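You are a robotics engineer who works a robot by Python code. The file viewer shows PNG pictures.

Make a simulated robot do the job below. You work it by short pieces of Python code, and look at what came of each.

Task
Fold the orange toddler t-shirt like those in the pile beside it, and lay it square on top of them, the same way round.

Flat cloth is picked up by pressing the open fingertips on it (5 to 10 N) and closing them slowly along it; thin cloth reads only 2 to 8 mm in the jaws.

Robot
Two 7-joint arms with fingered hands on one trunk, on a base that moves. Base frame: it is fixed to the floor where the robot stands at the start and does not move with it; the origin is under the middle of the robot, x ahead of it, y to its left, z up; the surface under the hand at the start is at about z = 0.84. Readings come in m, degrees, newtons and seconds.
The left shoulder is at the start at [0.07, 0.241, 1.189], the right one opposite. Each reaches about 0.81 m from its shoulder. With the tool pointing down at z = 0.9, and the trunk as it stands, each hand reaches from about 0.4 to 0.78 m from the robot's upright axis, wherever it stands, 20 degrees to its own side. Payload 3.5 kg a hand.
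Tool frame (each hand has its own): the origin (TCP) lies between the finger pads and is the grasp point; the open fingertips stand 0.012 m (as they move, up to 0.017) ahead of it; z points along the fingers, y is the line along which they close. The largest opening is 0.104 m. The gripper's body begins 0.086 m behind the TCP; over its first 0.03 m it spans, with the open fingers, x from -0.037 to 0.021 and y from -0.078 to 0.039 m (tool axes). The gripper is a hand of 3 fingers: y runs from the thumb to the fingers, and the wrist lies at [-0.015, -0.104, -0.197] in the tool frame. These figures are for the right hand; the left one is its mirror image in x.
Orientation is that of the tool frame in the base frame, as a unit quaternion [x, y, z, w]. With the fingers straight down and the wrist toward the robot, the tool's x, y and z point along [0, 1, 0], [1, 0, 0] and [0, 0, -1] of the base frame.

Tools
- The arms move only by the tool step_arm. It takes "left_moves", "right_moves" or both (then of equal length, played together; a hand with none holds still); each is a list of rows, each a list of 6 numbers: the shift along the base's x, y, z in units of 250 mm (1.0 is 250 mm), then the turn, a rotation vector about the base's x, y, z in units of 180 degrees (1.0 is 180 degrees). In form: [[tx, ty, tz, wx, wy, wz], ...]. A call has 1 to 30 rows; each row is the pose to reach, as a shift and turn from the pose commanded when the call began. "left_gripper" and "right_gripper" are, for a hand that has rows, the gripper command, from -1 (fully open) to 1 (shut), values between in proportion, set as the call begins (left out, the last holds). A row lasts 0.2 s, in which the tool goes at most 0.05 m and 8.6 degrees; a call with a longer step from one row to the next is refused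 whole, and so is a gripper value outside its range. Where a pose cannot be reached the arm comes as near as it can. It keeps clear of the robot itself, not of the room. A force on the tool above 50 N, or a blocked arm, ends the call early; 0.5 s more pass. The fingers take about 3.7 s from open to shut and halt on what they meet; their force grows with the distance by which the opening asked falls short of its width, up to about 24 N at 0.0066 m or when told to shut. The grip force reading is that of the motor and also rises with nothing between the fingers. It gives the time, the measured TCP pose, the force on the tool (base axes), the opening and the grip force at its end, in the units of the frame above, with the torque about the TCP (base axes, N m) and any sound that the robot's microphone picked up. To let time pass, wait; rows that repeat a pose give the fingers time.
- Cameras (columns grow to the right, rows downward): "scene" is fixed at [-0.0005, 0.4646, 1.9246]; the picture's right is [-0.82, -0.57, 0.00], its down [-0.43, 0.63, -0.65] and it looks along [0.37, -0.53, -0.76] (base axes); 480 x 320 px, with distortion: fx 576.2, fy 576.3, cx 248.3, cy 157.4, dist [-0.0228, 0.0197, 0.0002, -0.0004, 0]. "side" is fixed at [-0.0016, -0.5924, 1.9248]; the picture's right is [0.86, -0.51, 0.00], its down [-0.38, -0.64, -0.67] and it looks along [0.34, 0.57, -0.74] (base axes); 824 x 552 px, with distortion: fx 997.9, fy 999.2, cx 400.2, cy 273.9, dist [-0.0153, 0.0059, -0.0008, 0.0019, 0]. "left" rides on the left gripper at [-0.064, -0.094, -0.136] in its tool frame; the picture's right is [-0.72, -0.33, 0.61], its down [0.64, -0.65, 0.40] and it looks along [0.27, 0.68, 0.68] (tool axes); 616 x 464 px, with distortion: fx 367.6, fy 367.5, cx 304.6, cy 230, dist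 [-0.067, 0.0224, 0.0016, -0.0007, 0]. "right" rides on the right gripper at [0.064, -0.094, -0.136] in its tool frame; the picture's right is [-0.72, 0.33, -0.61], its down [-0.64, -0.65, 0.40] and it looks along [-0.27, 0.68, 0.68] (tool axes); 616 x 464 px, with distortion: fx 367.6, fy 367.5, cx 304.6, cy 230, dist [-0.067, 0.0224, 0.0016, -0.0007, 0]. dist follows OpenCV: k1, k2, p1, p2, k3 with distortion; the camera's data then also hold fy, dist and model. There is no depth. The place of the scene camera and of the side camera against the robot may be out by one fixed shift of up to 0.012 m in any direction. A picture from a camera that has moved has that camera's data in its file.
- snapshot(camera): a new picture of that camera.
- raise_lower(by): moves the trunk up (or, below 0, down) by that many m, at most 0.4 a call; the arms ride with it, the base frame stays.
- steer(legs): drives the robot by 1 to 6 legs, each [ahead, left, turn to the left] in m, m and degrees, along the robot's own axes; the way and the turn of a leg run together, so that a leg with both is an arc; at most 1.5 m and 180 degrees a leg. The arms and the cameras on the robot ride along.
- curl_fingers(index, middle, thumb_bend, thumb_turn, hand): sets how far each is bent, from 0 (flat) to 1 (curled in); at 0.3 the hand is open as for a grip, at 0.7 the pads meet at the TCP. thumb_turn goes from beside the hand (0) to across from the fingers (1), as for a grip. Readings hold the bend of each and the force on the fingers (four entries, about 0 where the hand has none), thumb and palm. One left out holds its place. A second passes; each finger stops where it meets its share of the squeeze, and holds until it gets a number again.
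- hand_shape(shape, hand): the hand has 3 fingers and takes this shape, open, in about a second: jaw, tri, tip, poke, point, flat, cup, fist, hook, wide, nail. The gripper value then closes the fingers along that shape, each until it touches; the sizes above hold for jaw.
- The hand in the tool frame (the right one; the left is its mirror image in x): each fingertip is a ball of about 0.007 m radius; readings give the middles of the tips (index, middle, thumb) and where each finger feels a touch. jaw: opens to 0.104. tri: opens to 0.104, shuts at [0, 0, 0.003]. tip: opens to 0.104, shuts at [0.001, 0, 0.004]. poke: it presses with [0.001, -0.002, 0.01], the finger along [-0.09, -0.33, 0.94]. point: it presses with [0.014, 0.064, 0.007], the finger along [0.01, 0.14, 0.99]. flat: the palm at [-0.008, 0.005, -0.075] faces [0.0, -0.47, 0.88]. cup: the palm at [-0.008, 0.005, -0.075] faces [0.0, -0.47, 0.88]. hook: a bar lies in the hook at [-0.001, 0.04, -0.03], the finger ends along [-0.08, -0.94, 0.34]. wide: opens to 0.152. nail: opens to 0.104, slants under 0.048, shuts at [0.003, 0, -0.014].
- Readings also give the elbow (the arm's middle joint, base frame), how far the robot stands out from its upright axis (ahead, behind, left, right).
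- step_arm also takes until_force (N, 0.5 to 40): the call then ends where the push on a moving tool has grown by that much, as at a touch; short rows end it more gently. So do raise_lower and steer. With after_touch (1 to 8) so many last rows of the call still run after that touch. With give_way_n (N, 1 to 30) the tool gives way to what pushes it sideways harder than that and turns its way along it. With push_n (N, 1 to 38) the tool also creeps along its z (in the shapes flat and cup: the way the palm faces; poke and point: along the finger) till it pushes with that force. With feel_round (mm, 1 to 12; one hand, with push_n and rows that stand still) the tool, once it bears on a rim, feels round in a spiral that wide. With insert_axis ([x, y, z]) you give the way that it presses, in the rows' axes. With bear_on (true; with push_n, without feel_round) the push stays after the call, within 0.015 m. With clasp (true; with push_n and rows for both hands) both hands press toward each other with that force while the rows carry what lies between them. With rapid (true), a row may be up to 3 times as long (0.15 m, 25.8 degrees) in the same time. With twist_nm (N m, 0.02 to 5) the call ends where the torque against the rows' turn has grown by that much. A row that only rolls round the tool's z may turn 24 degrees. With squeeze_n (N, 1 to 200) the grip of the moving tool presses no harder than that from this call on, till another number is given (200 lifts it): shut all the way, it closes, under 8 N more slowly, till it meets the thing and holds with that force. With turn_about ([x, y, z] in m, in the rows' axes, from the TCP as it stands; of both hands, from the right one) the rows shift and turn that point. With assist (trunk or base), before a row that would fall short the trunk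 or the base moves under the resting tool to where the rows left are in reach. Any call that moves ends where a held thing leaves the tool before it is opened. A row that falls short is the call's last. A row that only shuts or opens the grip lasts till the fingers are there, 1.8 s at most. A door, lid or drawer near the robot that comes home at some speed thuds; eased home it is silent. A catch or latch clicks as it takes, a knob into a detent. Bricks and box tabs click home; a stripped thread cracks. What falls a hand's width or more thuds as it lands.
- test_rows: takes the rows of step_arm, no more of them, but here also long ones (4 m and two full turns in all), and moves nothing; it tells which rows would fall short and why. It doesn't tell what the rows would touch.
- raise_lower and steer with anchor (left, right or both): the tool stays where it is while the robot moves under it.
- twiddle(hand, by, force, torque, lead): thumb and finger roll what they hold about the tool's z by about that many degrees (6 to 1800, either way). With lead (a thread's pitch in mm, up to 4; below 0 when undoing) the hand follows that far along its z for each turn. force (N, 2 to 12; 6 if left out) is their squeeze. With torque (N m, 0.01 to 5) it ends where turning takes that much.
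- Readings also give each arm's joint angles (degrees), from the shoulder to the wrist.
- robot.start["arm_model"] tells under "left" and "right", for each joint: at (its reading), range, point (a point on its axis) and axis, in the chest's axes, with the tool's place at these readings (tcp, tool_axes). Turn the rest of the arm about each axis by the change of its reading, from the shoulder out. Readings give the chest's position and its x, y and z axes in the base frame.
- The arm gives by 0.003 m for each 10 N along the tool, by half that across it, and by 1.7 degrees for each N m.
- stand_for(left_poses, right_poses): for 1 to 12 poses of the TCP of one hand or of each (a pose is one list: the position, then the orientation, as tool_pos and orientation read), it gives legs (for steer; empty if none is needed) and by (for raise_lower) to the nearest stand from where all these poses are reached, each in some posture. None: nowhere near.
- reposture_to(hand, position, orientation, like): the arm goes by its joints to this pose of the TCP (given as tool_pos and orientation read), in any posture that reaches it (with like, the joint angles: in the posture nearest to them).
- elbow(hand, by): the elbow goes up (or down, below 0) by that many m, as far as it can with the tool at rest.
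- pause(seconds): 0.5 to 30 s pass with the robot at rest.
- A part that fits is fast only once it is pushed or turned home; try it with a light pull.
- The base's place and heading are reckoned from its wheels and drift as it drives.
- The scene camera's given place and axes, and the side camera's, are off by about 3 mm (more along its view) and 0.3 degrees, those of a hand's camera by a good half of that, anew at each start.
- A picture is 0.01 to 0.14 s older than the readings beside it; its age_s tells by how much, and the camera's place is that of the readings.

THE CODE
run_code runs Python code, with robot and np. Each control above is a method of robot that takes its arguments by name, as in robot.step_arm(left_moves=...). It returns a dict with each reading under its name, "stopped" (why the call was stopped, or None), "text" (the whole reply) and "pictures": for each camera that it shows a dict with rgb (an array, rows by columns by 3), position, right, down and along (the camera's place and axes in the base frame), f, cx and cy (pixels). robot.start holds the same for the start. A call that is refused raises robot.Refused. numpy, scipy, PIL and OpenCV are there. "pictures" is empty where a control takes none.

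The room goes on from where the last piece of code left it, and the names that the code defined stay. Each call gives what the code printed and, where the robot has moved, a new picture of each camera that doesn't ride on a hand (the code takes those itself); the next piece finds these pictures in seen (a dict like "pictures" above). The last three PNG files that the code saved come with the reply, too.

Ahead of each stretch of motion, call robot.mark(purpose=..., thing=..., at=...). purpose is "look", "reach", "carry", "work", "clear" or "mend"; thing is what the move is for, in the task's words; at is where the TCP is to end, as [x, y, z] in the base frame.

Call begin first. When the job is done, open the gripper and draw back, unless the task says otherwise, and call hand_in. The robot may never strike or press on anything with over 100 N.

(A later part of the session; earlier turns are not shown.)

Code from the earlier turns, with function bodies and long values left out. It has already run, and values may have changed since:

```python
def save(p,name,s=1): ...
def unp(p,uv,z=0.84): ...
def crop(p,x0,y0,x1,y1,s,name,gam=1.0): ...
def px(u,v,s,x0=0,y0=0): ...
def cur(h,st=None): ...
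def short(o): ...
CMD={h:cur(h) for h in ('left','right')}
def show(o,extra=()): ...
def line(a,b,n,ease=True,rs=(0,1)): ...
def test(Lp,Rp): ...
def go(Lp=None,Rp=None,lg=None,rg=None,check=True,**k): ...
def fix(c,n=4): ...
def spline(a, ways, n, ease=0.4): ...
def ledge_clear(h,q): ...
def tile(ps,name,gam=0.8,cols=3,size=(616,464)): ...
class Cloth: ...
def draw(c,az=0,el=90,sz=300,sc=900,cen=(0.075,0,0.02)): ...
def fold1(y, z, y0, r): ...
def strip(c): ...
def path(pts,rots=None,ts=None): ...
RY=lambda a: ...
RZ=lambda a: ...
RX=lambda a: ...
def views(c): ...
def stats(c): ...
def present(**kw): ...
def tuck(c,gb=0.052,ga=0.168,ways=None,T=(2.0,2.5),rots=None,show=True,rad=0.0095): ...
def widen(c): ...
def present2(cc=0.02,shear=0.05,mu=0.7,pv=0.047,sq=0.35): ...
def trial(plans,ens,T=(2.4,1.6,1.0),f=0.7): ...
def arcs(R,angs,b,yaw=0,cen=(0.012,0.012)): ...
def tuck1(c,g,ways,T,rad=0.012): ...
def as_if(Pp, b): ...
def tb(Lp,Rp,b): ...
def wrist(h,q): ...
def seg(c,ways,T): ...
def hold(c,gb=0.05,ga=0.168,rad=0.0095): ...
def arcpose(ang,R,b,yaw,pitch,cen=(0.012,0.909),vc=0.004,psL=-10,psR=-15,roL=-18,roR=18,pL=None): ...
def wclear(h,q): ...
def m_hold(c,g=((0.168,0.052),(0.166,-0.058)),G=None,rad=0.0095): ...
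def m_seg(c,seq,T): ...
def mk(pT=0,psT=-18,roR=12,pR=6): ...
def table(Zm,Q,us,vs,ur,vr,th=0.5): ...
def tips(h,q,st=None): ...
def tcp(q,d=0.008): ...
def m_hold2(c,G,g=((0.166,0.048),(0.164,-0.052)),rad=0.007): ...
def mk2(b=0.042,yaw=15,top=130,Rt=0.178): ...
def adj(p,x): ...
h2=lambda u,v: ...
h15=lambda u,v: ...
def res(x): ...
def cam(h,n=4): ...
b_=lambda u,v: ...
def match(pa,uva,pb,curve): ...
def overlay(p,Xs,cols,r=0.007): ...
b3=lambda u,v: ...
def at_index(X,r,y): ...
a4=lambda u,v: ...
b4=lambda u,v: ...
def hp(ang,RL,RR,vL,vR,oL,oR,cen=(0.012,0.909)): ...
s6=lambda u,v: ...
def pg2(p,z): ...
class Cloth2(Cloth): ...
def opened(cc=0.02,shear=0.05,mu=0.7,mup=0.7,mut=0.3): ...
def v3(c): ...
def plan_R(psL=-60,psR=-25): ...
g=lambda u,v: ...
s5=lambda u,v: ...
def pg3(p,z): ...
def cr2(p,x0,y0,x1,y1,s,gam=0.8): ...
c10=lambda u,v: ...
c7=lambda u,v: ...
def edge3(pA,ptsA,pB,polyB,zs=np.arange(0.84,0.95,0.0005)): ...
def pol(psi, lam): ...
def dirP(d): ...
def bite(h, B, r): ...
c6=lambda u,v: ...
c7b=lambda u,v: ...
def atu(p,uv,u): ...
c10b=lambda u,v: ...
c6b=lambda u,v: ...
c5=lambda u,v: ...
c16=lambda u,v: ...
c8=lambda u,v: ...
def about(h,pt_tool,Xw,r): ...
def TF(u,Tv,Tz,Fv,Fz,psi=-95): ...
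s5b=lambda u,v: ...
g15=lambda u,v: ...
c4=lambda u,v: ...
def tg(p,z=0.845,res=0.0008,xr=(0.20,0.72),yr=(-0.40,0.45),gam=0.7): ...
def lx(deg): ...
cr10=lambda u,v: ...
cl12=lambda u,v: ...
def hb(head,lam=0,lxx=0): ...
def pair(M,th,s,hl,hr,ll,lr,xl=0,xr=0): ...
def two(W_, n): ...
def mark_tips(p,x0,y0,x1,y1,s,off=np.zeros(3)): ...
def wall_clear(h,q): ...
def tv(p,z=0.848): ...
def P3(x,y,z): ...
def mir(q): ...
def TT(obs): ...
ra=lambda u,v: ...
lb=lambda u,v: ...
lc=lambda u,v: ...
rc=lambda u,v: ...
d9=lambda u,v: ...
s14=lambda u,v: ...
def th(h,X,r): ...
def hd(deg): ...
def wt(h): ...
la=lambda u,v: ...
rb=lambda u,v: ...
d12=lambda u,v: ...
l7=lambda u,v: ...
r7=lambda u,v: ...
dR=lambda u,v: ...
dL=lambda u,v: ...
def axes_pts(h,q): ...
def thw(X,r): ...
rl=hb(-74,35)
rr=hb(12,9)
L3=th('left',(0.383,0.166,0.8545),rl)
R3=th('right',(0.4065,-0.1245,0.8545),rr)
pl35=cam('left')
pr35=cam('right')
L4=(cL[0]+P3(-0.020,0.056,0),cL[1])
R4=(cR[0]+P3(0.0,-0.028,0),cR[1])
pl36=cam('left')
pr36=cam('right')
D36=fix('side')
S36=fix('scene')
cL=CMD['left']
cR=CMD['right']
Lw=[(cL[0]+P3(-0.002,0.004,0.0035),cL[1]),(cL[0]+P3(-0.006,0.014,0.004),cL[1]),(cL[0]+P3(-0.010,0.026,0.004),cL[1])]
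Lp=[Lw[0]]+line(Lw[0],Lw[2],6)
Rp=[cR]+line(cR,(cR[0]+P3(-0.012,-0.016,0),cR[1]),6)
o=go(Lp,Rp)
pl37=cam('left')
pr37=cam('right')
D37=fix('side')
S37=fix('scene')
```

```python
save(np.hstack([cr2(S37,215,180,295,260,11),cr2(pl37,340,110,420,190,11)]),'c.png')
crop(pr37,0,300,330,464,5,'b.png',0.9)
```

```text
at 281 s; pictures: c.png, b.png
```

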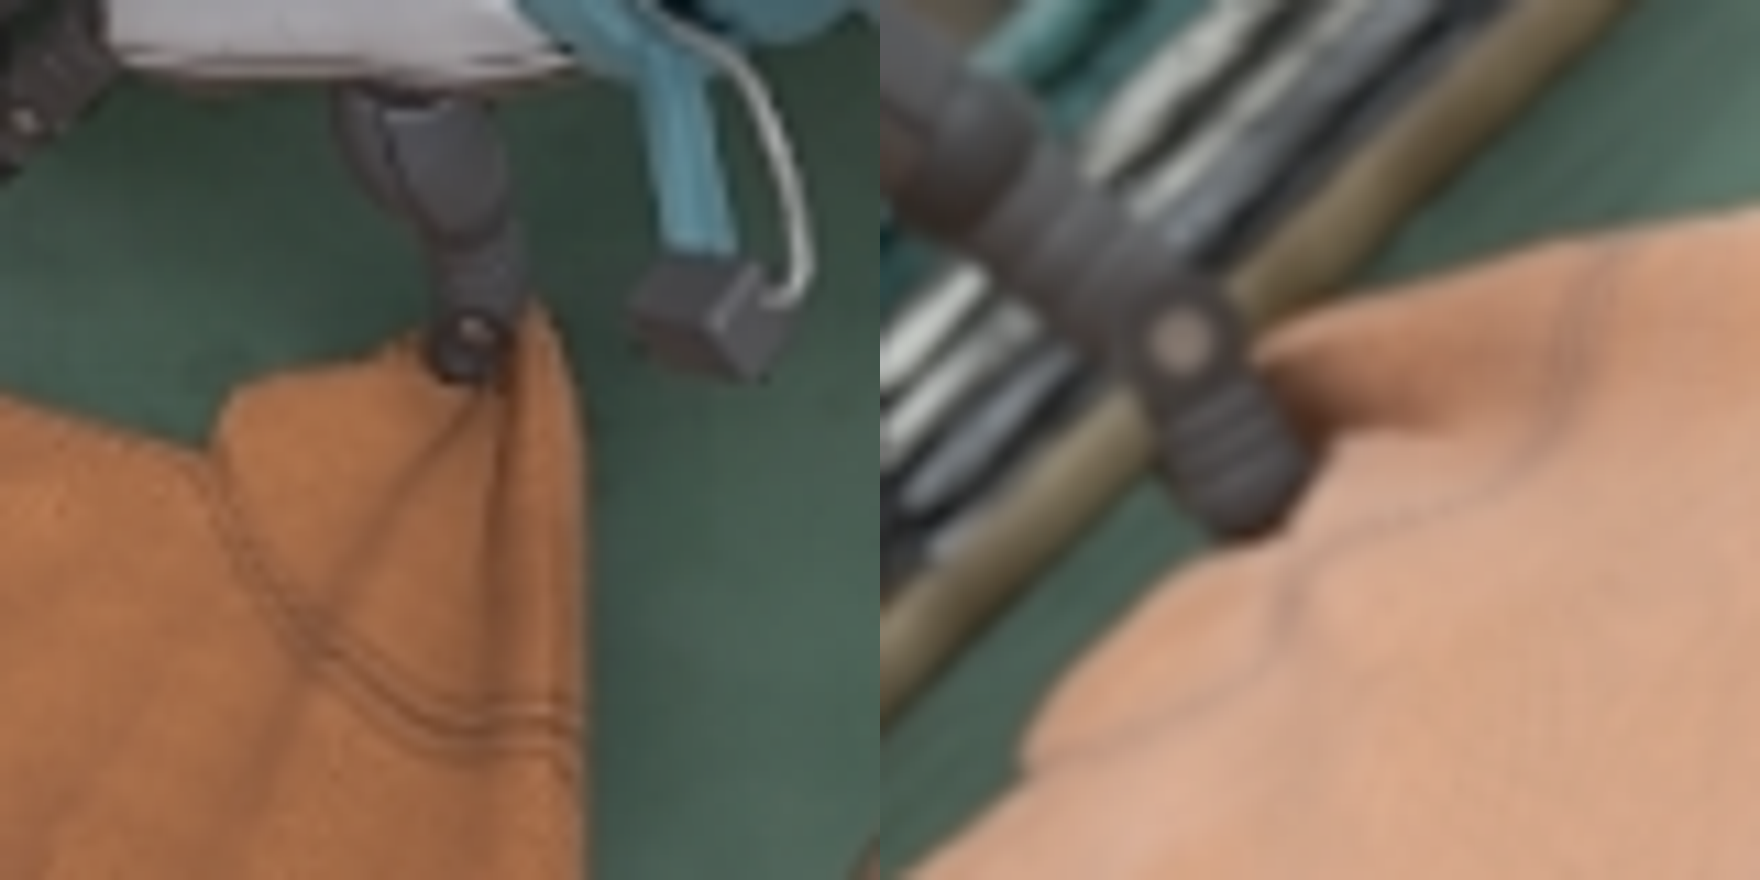

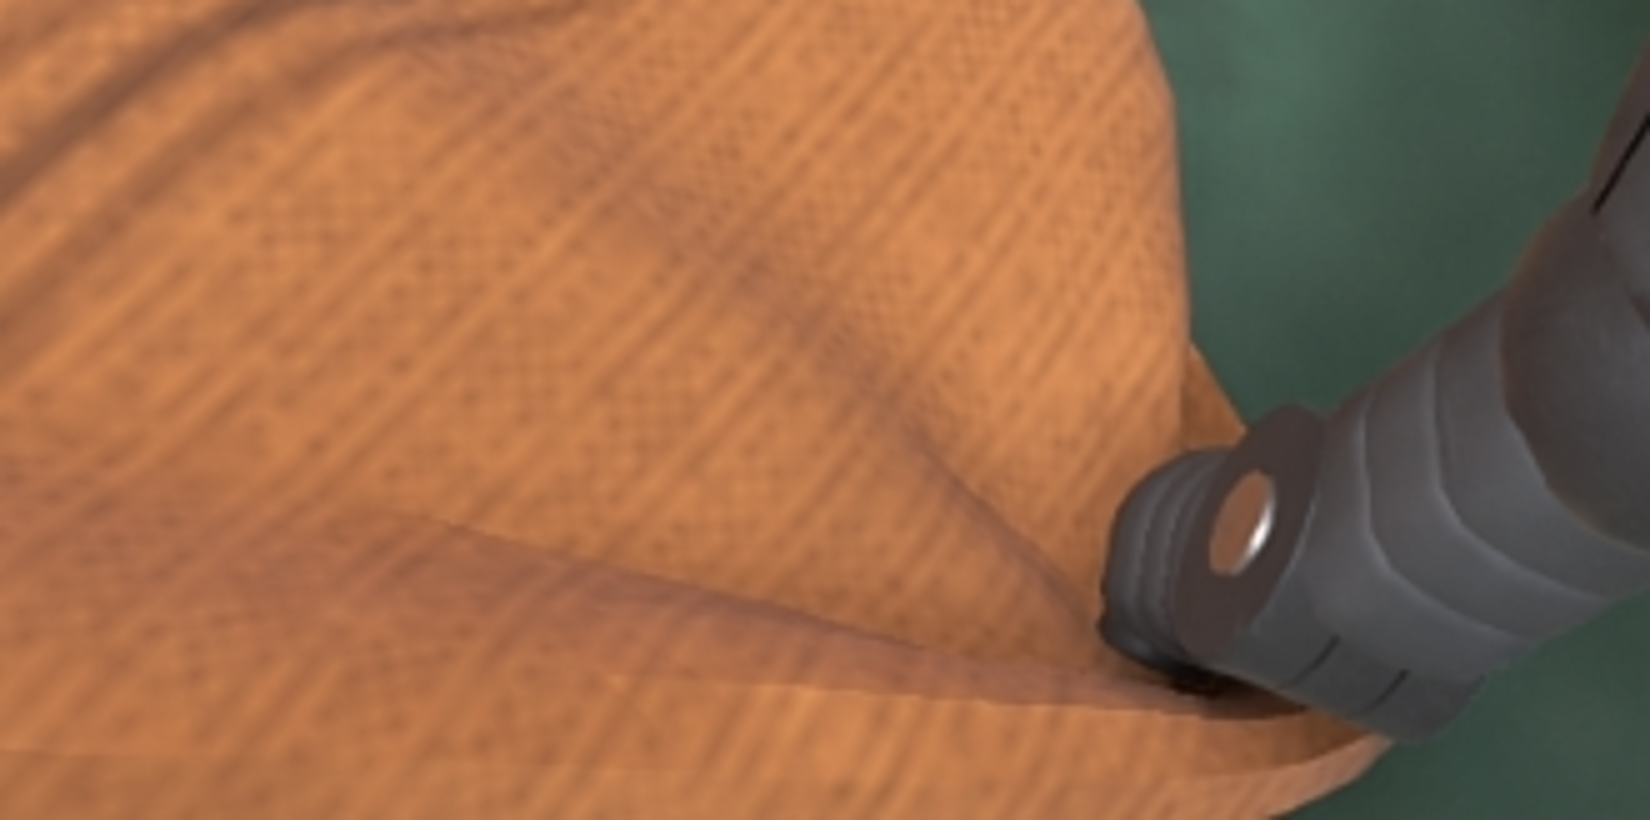

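```python
cR=CMD['right']
Rp=line(cR,(cR[0]+P3(-0.020,-0.026,0.0003),cR[1]),8)
o=go(None,Rp); show(o); print(wt('left'),wt('right'))
pl38=cam('left'); pr38=cam('right'); D38=fix('side'); S38=fix('scene')
save(np.hstack([cr2(pl38,0,0,616,464,1),cr2(pr38,0,0,616,464,1)]),'b.png',1.5)
save(np.hstack([tv(D38),tv(S38)[:,100:]]),'a.png')
save(np.hstack([cr2(S38,215,180,295,260,11),cr2(pl38,340,110,420,190,11)]),'c.png')
```

```text
t 284.9 stopped None
left [0.3658, 0.204, 0.868] F [0.4, -5.3, 7.4] open 0.064 gf 0.2 ff [0.0, 0.0, 0.1, 0.1, 0.0, 0.1] tips [[-0.0073, 0.0371, 0.0037], [0.0102, 0.037, 0.0047], [-0.0006, -0.0354, -0.0012]]
right [0.4324, -0.1806, 0.8596] F [1.0, 3.3, 3.3] open 0.091 gf 0.0 ff [0.1, 0.1, 0.1, 0.0, 0.0, 0.0] tips [[0.006, 0.0571, 0.0027], [-0.011, 0.0588, 0.0042], [0.0017, -0.0516, 0.0011]]
[array([0.3675, 0.1708, 0.8863]), array([0.3845, 0.175 , 0.8854]), array([0.3573, 0.2324, 0.8486])] [array([ 0.4868, -0.1631,  0.8657]), array([ 0.4922, -0.1794,  0.8644]), array([ 0.3823, -0.1893,  0.8506])]
at 286 s; pictures: scene, side, b.png, a.png, c.png
```

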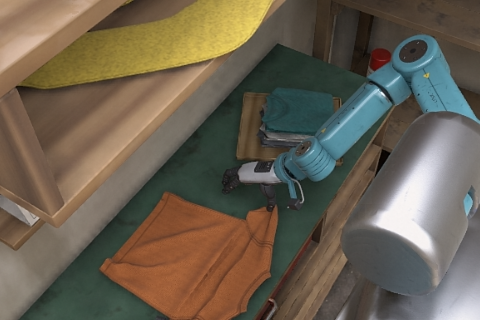

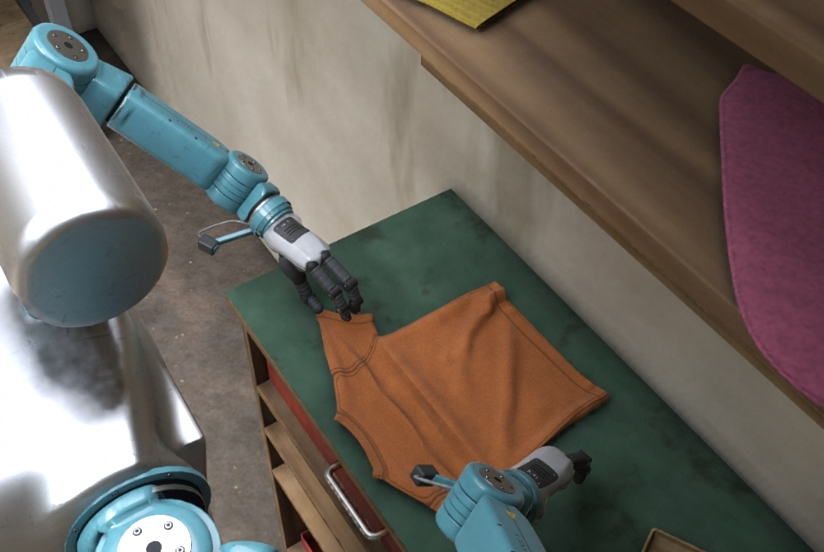

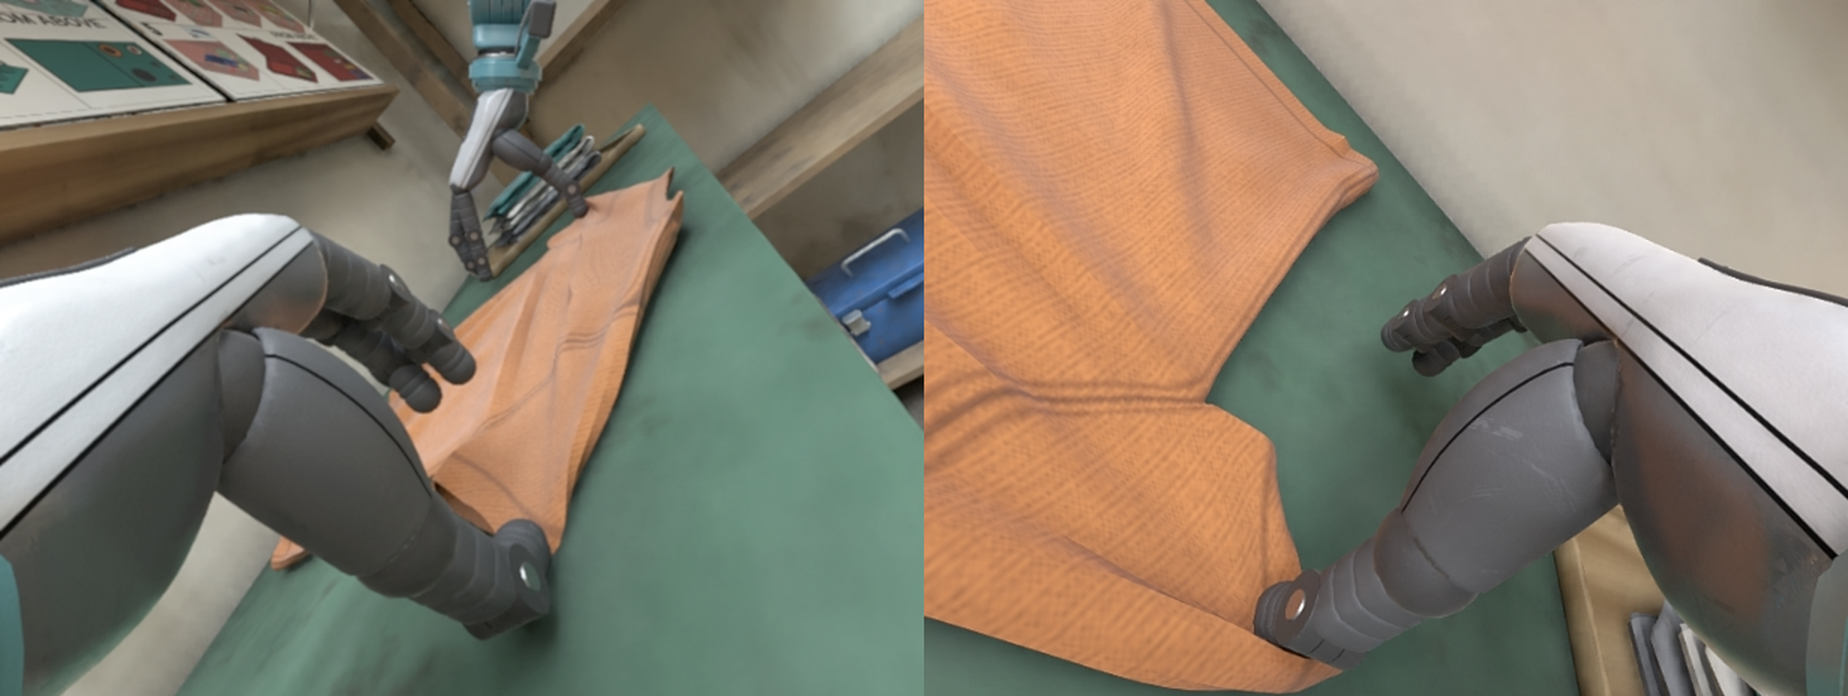

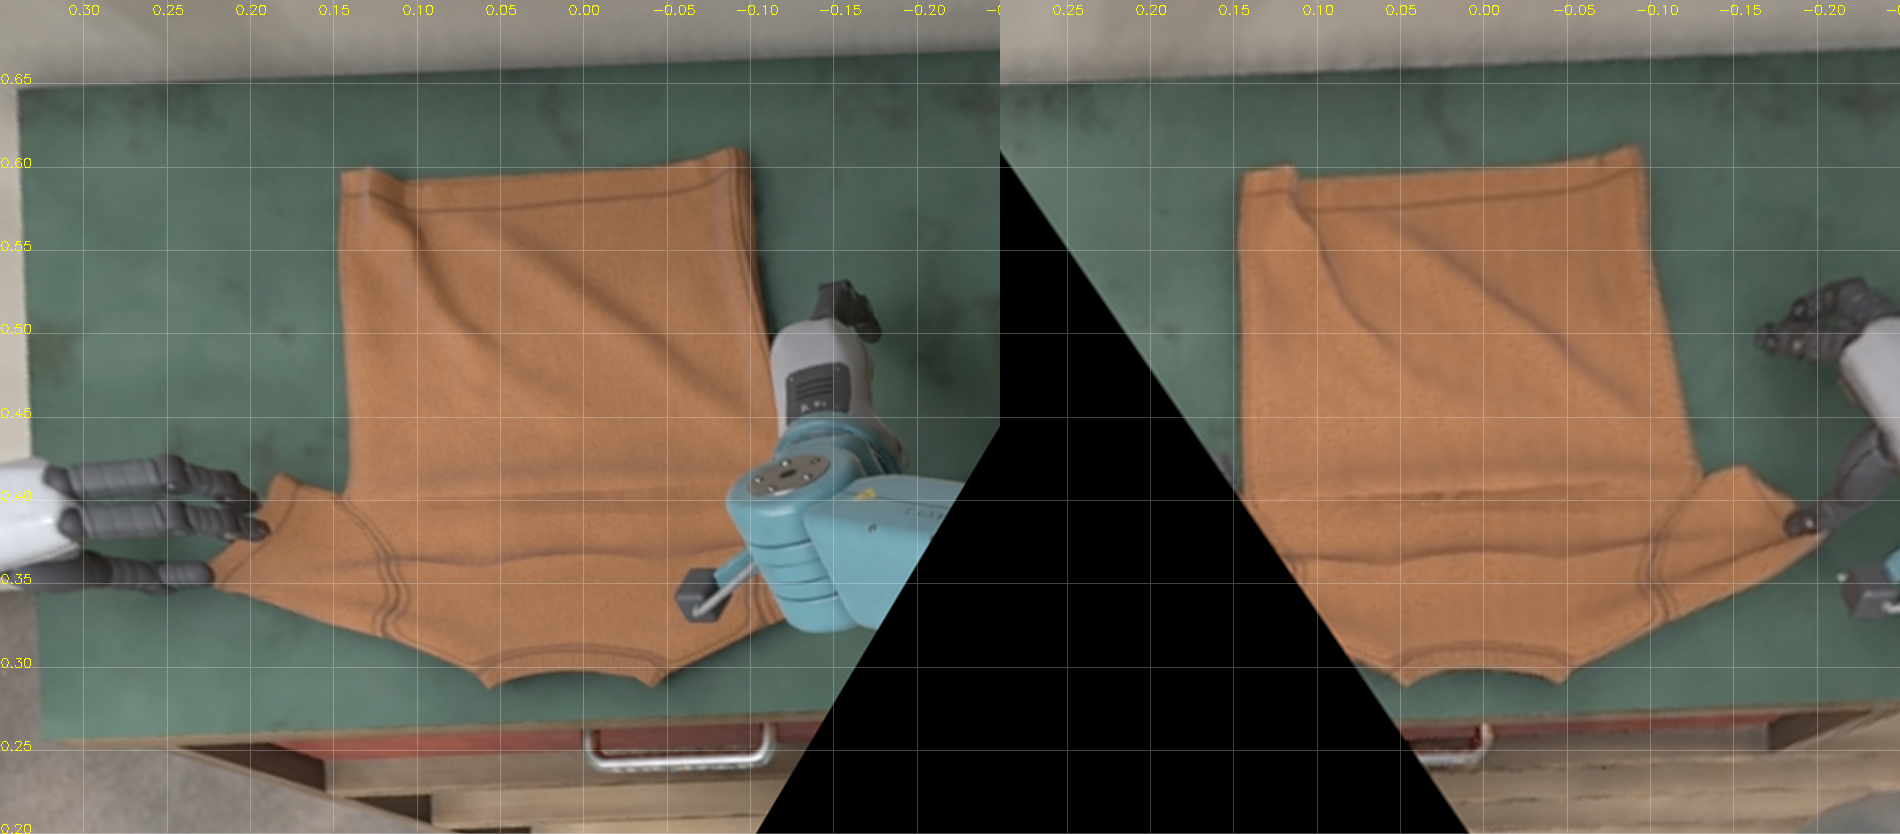

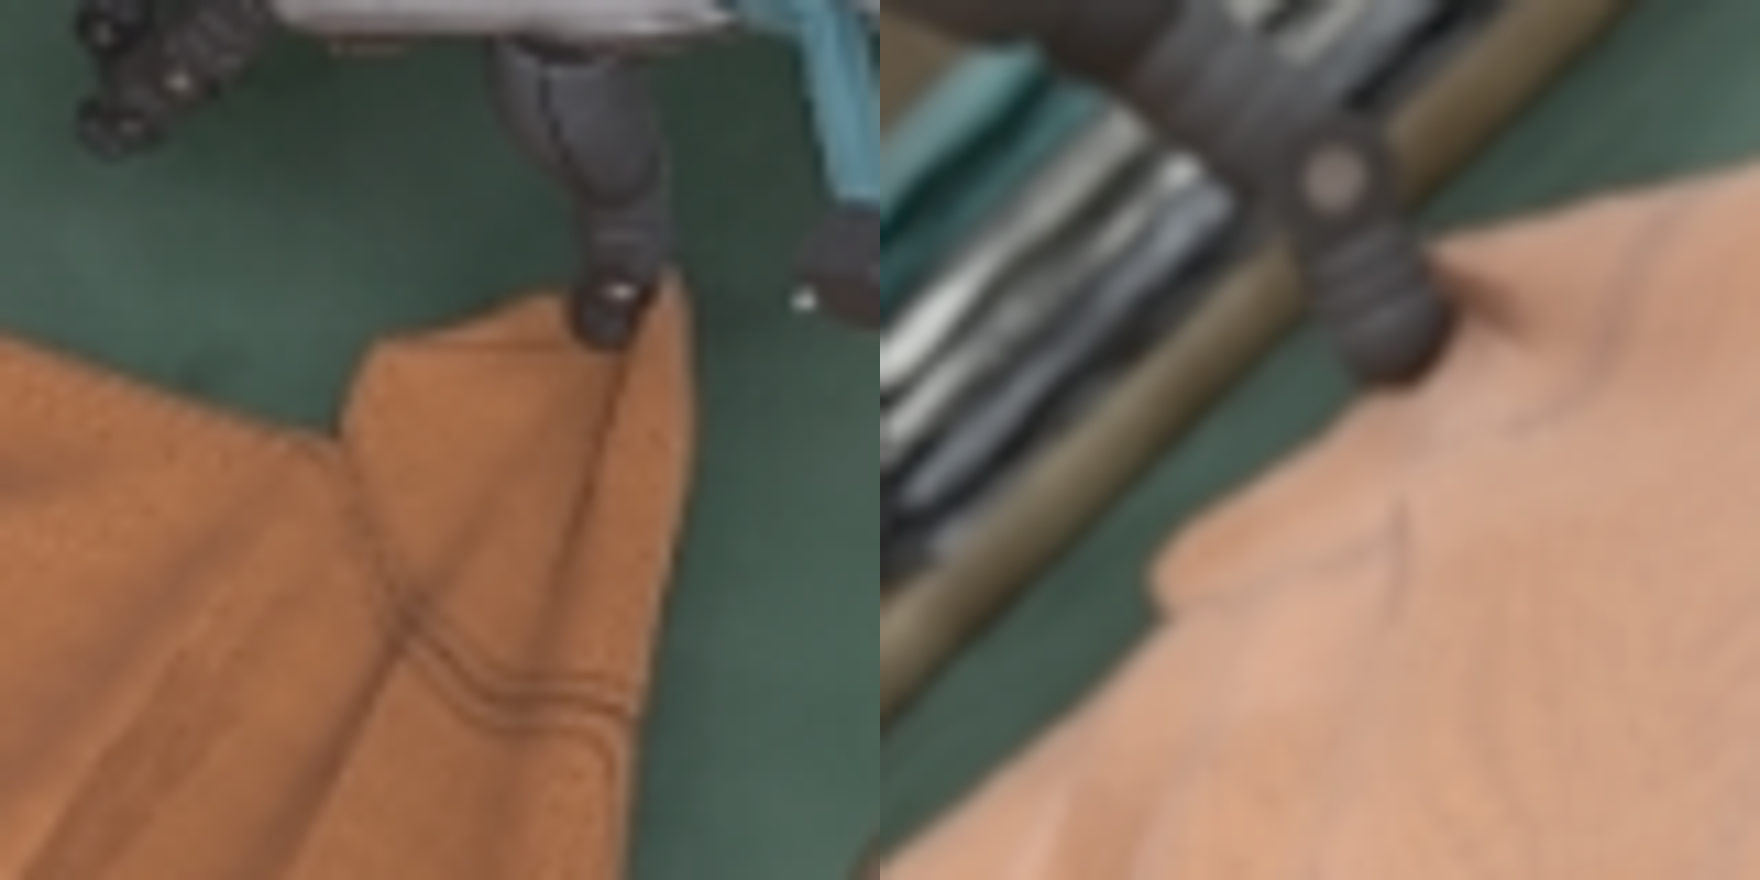

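```python
cL=CMD['left']; cR=CMD['right']
Rp=spline(cR,[(cR[0]+P3(-0.002,0.010,0.001),cR[1]),(cR[0]+P3(-0.010,0.012,0.006),cR[1]),(cR[0]+P3(-0.030,0.004,0.006),cR[1]),(cR[0]+P3(-0.045,-0.004,0.010),cR[1]),(cR[0]+P3(-0.045,0.0,0.04),cR[1])],12)
Lh=(P3(0.358,0.205,0.882),hb(-86,4))
Lp=[cL]*3+spline(cL,[(cL[0]+P3(0,0.001,0.008),cL[1]),(P3(0.362,0.205,0.888),hb(-78,24)),Lh],9)
o=go(Lp,Rp); show(o); print(wt('left'),wt('right'))
pl39=cam('left'); pr39=cam('right'); D39=fix('side'); S39=fix('scene')
save(np.hstack([cr2(pl39,0,0,616,464,1),cr2(pr39,0,0,616,464,1)]),'b.png',1.5)
save(np.hstack([tv(D39),tv(S39)[:,100:]]),'a.png')
```

```text
t 290.5 stopped None
left [0.3573, 0.2097, 0.8731] F [-0.4, -0.7, -0.2] open 0.06 gf 0.0 ff [0.1, 0.0, 0.0, 0.0, 0.1, 0.0] tips [[-0.0073, 0.0371, 0.0037], [0.0102, 0.037, 0.0047], [-0.0013, -0.0376, 0.0026]]
right [0.3874, -0.1817, 0.8985] F [-0.3, -0.2, -0.2] open 0.0978 gf 0.1 ff [0.1, 0.1, 0.1, 0.0, 0.0, 0.1] tips [[0.006, 0.0571, 0.0027], [-0.011, 0.0588, 0.0042], [-0.0002, -0.0597, 0.0028]]
[array([0.3529, 0.172 , 0.8716]), array([0.3703, 0.1734, 0.8707]), array([0.3532, 0.2469, 0.8682])] [array([ 0.4418, -0.1641,  0.9047]), array([ 0.4471, -0.1804,  0.9034]), array([ 0.3301, -0.194 ,  0.8865])]
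at 291 s; pictures: scene, side, b.png, a.png
```

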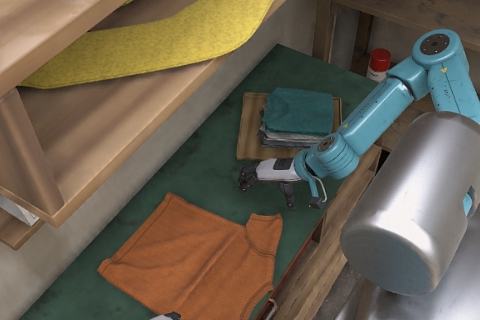

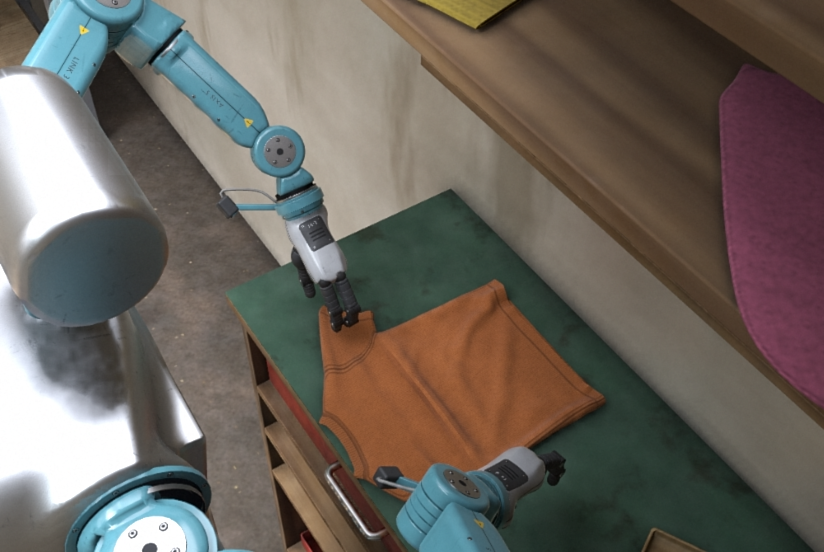

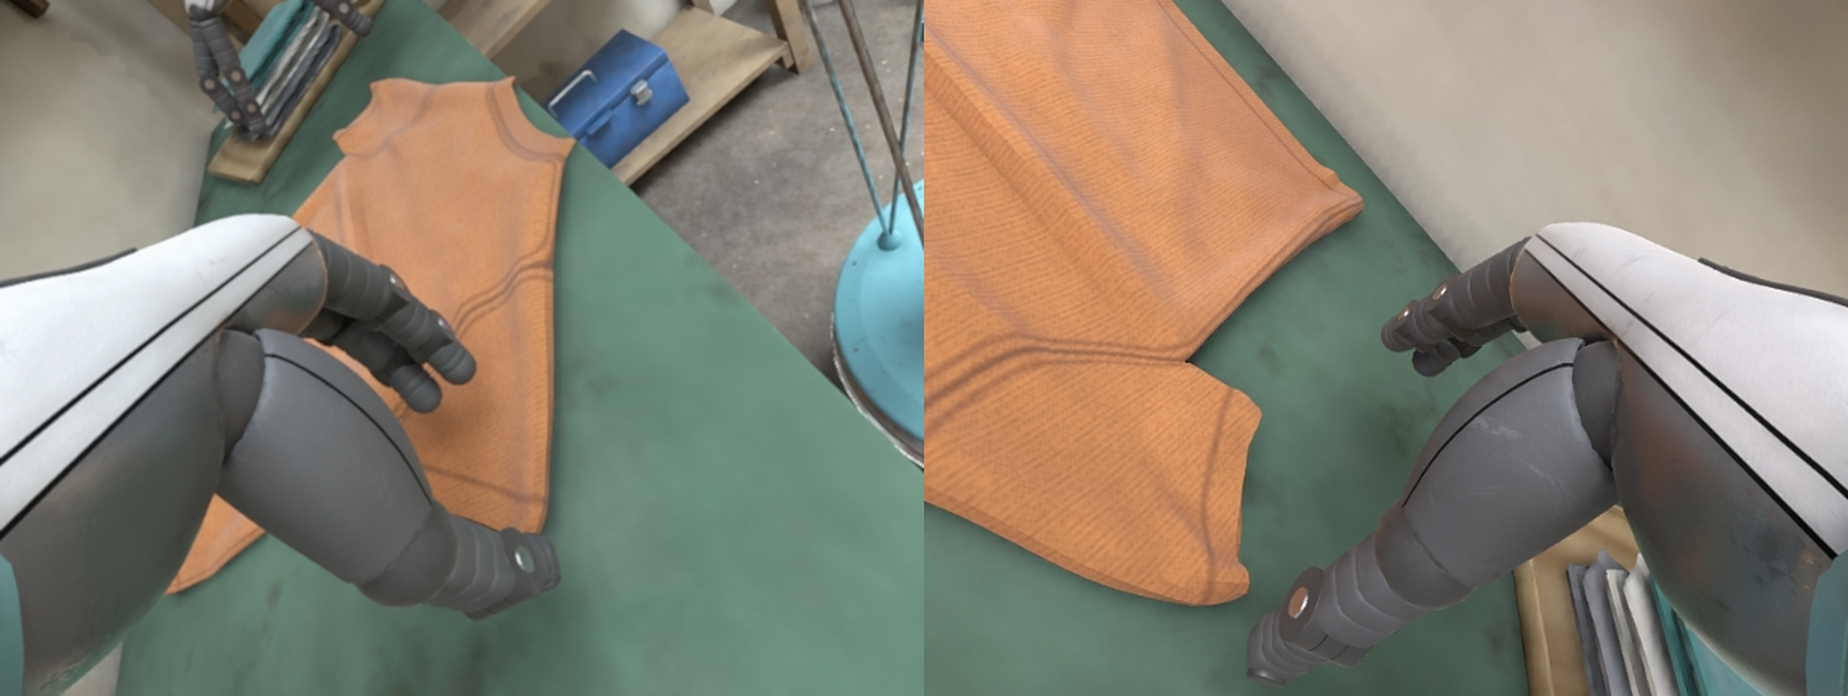

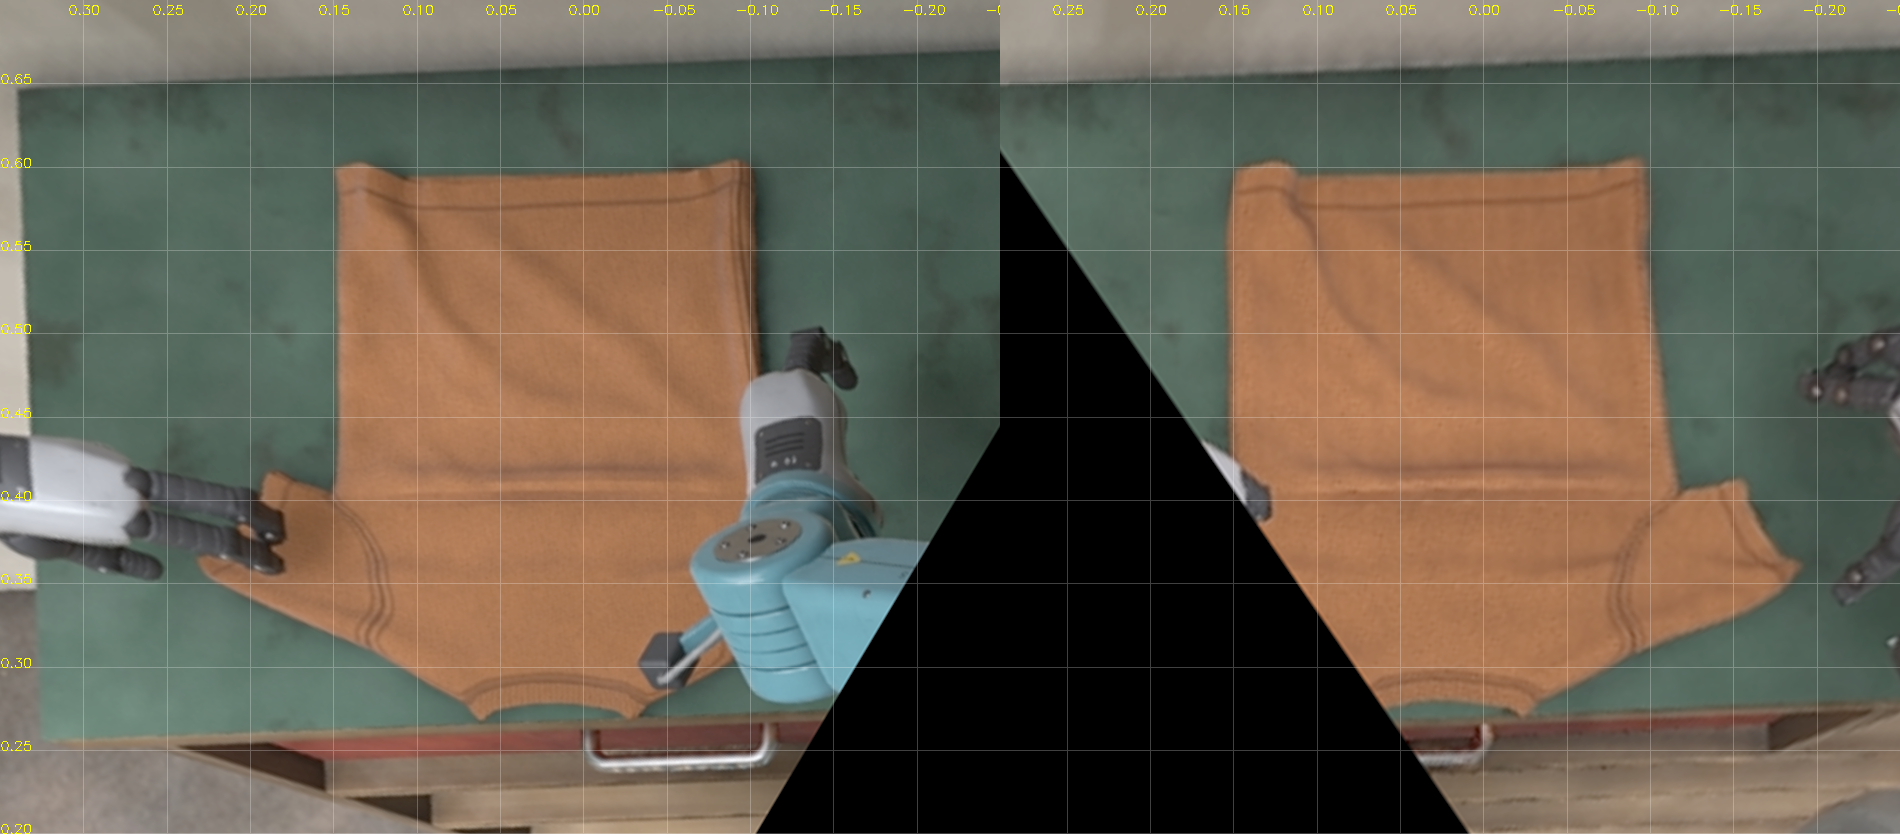

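```python
CMD['left']=cur('left'); CMD['right']=cur('right')
save(np.hstack([cr2(D39,300,290,390,350,10),cr2(D39,460,265,550,325,10)]),'c.png')
save(np.hstack([cr2(S39,80,235,150,295,12),cr2(pl39,320,310,390,380,10)[:720] if False else cr2(pl39,320,320,390,380,12)]),'b.png')
```

```text
at 291 s; pictures: c.png, b.png
```

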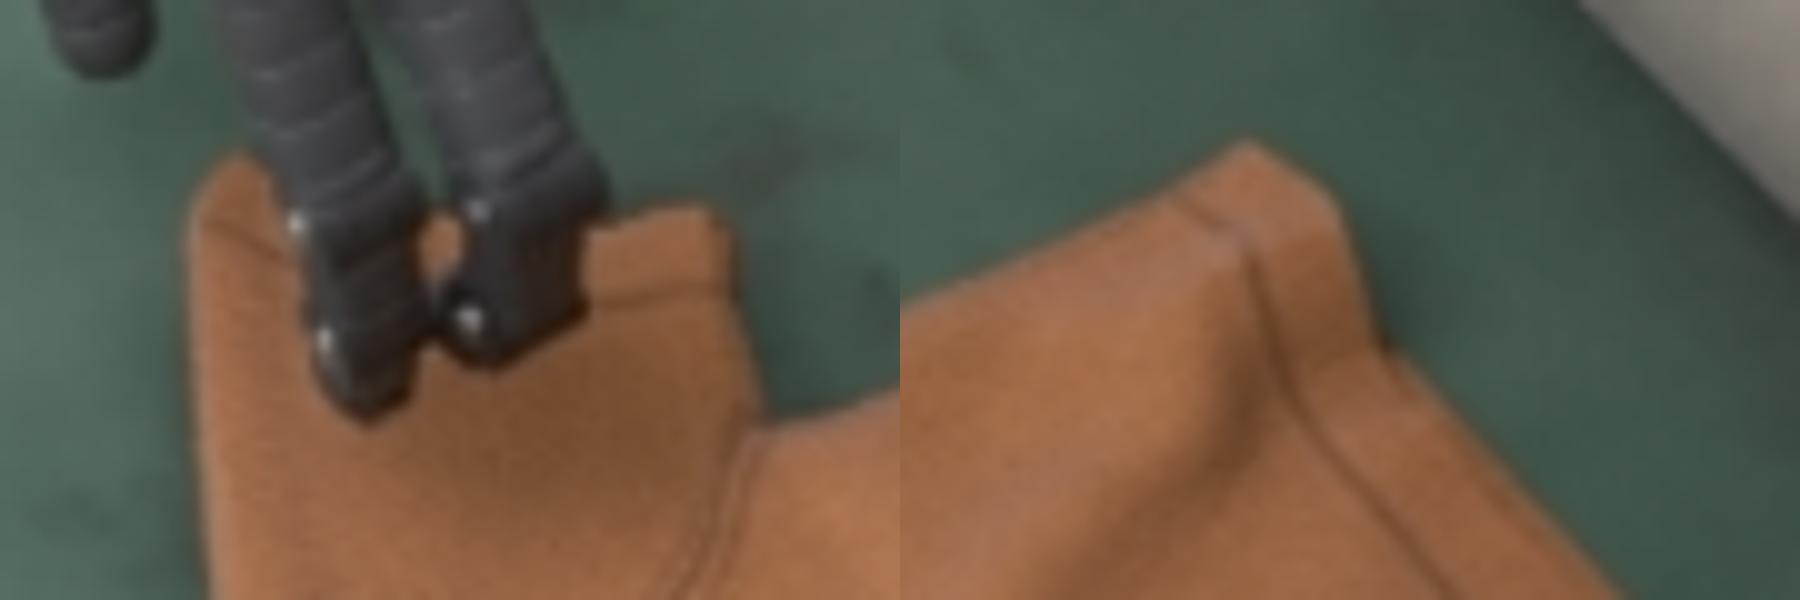

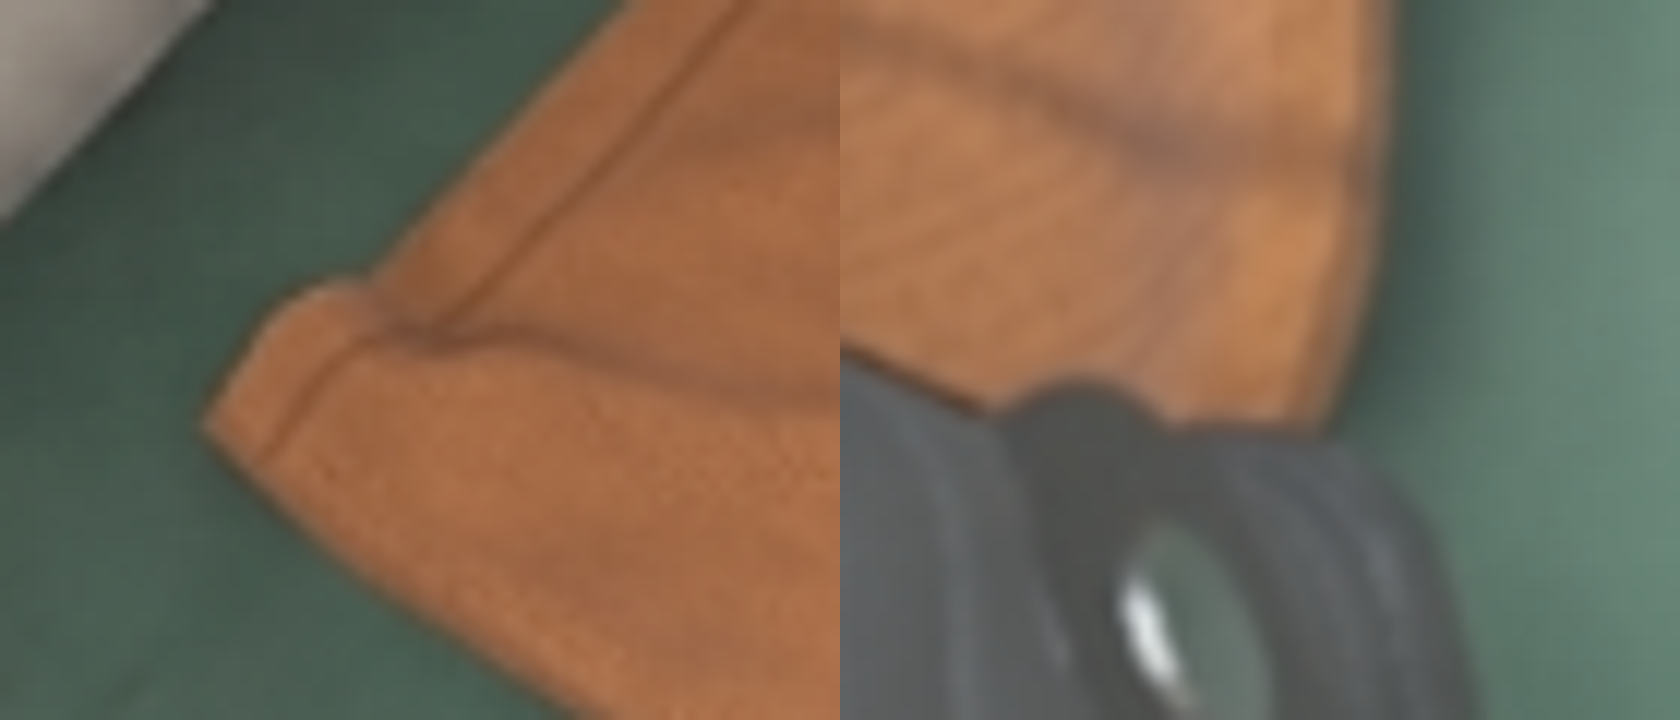

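```python
print('corner',TT([(S39,px(205,425,12,80,235)),(D39,px(348,142,10,460,265))]))
print('stitch edge',TT([(S39,px(262,470,12,80,235)),(D39,px(272,195,10,460,265))]))
print('arch',TT([(S39,px(310,290,12,80,235)),(D39,px(435,200,10,460,265))]))
print('foot',TT([(S39,px(372,278,12,80,235)),(D39,px(485,350,10,460,265))]))
print('Ltip',[np.round(unp(D39,[px(235,152,10,300,290)],z)[0],4) for z in (0.845,0.85,0.856)])
for hdg,lam,lxx in [(70,0,22),(80,0,22),(88,0,22),(88,0,15),(80,30,22),(88,35,15)]:
    r=hb(hdg,lam,lxx)
    for p in [P3(0.578,0.125,0.853),P3(0.578,0.09,0.90),P3(0.578,0.04,0.86)]:
        q=(p,r); print(hdg,lam,lxx,p,'w %.3f l %.3f wall %.3f'%(wclear('right',q),ledge_clear('right',q),wall_clear('right',q)), np.round([ (r.apply(t))[2] for t in ([0.003,0.027,0.004],[-0.0115,0.027,0.004],[0,-0.027,0.0035])],4))
```

```text
corner (array([0.5979, 0.1483, 0.8483]), array([0.0004, 0.0004]))
stitch edge (array([0.5851, 0.1481, 0.8448]), array([0.0001, 0.0001]))
arch (array([0.5936, 0.1228, 0.8628]), array([0.0007, 0.0007]))
foot (array([0.5954, 0.109 , 0.8444]), array([0.0004, 0.0004]))
Ltip [array([0.3661, 0.2342, 0.845 ]), array([0.3644, 0.2303, 0.85  ]), array([0.3623, 0.2257, 0.856 ])]
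70 0 22 [0.578 0.125 0.853] w 0.147 l 0.148 wall 0.052 [-0.0013  0.0038 -0.0067]
70 0 22 [0.578 0.09  0.9  ] w 0.111 l 0.101 wall 0.054 [-0.0013  0.0038 -0.0067]
70 0 22 [0.578 0.04  0.86 ] w 0.143 l 0.141 wall 0.055 [-0.0013  0.0038 -0.0067]
80 0 22 [0.578 0.125 0.853] w 0.133 l 0.147 wall 0.053 [-0.0031  0.0023 -0.005 ]
80 0 22 [0.578 0.09  0.9  ] w 0.094 l 0.100 wall 0.054 [-0.0031  0.0023 -0.005 ]
80 0 22 [0.578 0.04  0.86 ] w 0.129 l 0.140 wall 0.056 [-0.0031  0.0023 -0.005 ]
88 0 22 [0.578 0.125 0.853] w 0.122 l 0.147 wall 0.054 [-0.0045  0.0009 -0.0036]
88 0 22 [0.578 0.09  0.9  ] w 0.082 l 0.100 wall 0.055 [-0.0045  0.0009 -0.0036]
88 0 22 [0.578 0.04  0.86 ] w 0.117 l 0.140 wall 0.057 [-0.0045  0.0009 -0.0036]
88 0 15 [0.578 0.125 0.853] w 0.109 l 0.144 wall 0.052 [-0.0044 -0.0006 -0.0036]
88 0 15 [0.578 0.09  0.9  ] w 0.065 l 0.097 wall 0.054 [-0.0044 -0.0006 -0.0036]
88 0 15 [0.578 0.04  0.86 ] w 0.103 l 0.137 wall 0.056 [-0.0044 -0.0006 -0.0036]
80 30 22 [0.578 0.125 0.853] w 0.203 l 0.171 wall 0.055 [ 0.0098  0.0152 -0.0167]
80 30 22 [0.578 0.09  0.9  ] w 0.158 l 0.125 wall 0.056 [ 0.0098  0.0152 -0.0167]
80 30 22 [0.578 0.04  0.86 ] w 0.197 l 0.164 wall 0.058 [ 0.0098  0.0152 -0.0167]
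88 35 15 [0.578 0.125 0.853] w 0.200 l 0.171 wall 0.054 [ 0.0112  0.015  -0.0179]
88 35 15 [0.578 0.09  0.9  ] w 0.153 l 0.124 wall 0.056 [ 0.0112  0.015  -0.0179]
88 35 15 [0.578 0.04  0.86 ] w 0.193 l 0.164 wall 0.058 [ 0.0112  0.015  -0.0179]
at 291 s; pictures: none, as the robot has not moved
```

```python
Lap=(P3(0.362,0.11,0.945),hb(-88,0))
Lend=(P3(0.365,0.002,0.866),hb(-88,-10))
for hdg,lam,lxx in [(75,-20,22),(75,-30,22),(85,-20,22),(85,-30,25),(65,-25,18)]:
    r=hb(hdg,lam,lxx)
    Rh=(P3(0.56,0.15,0.90),r); Rq=(P3(0.565,0.14,0.86),r)
    Ra=(P3(0.57,0.10,0.895),hb(hdg,5,lxx)); Re=(P3(0.572,0.06,0.872),hb(hdg,40,lxx))
    Lp=[Lap,Lap,Lap,Lap,(P3(0.363,0.05,0.93),hb(-88,-5)),Lend]
    Rp=[(P3(0.50,-0.05,0.92),hb(50,0,15)),Rh,Rq,Rq,Ra,Re]
    o=test(Lp,Rp); print(hdg,lam,lxx,short(o),['%.3f'%wclear('right',q) for q in (Rh,Rq,Ra,Re)],['%.3f'%ledge_clear('right',q) for q in (Rh,Rq,Ra,Re)])
# the other way round
for hdg,lam,lxx in [(-80,35,15),(-85,40,15)]:
    Lq=(P3(0.565,0.14,0.862),hb(hdg,lam,lxx)); La=(P3(0.57,0.10,0.895),hb(hdg,5,22)); Le=(P3(0.572,0.06,0.868),hb(hdg,-22,24))
    Rp=[(P3(0.37,0.0,0.92),hb(50,5)),(P3(0.362,0.21,0.853),hb(85)),(P3(0.362,0.11,0.945),hb(85,15)),(P3(0.363,0.05,0.93),hb(85,28)),(P3(0.365,0.002,0.866),hb(85,40))]
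    Lp=[(P3(0.5,0.22,0.90),hb(hdg,lam,lxx)),(P3(0.565,0.19,0.88),hb(hdg,lam,lxx)),Lq,La,Le]
    print('swap',short(test(Lp,Rp)),['%.3f'%wclear('left',q) for q in (Lq,La,Le)])
```

```text
75 -20 22 ['l:ok', 'r:row 3, 4 (row 3: joint 2 at its end (1 is at the shoulder); short by 0.021 m and 0.0 degrees; another posture '] ['0.086', '0.110', '0.120', '0.227'] ['0.104', '0.144', '0.109', '0.167']
75 -30 22 ['l:ok', 'r:row 2, 3, 4, 5 (row 2: joint 2 at its end (1 is at the shoulder); short by 0.024 m and 4.0 degrees; another po'] ['0.075', '0.099', '0.120', '0.227'] ['0.111', '0.151', '0.109', '0.167']
85 -20 22 ['l:ok', 'r:row 2, 3, 4 (row 2: joint 2 at its end (1 is at the shoulder); short by 0.005 m and 1.0 degrees; another postu'] ['0.081', '0.105', '0.102', '0.207'] ['0.107', '0.147', '0.107', '0.163']
85 -30 25 ['l:ok', 'r:row 2, 3, 4, 5 (row 2: joint 2 at its end (1 is at the shoulder); short by 0.021 m and 4.0 degrees; another po'] ['0.087', '0.110', '0.110', '0.209'] ['0.118', '0.157', '0.110', '0.164']
65 -25 18 ['l:ok', 'r:row 2, 3, 4 (row 2: joint 2 at its end (1 is at the shoulder); short by 0.019 m and 2.0 degrees; another postu'] ['0.068', '0.094', '0.126', '0.242'] ['0.104', '0.144', '0.107', '0.168']
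swap ['l:ok', 'r:ok'] ['0.200', '0.104', '0.103']
swap ['l:row 2, 3 (row 2: the arm is stretched; short by 0.007 m and 0.0 degrees; another posture of the arm reaches th', 'r:ok'] ['0.211', '0.096', '0.101']
at 293 s; pictures: scene, side
```

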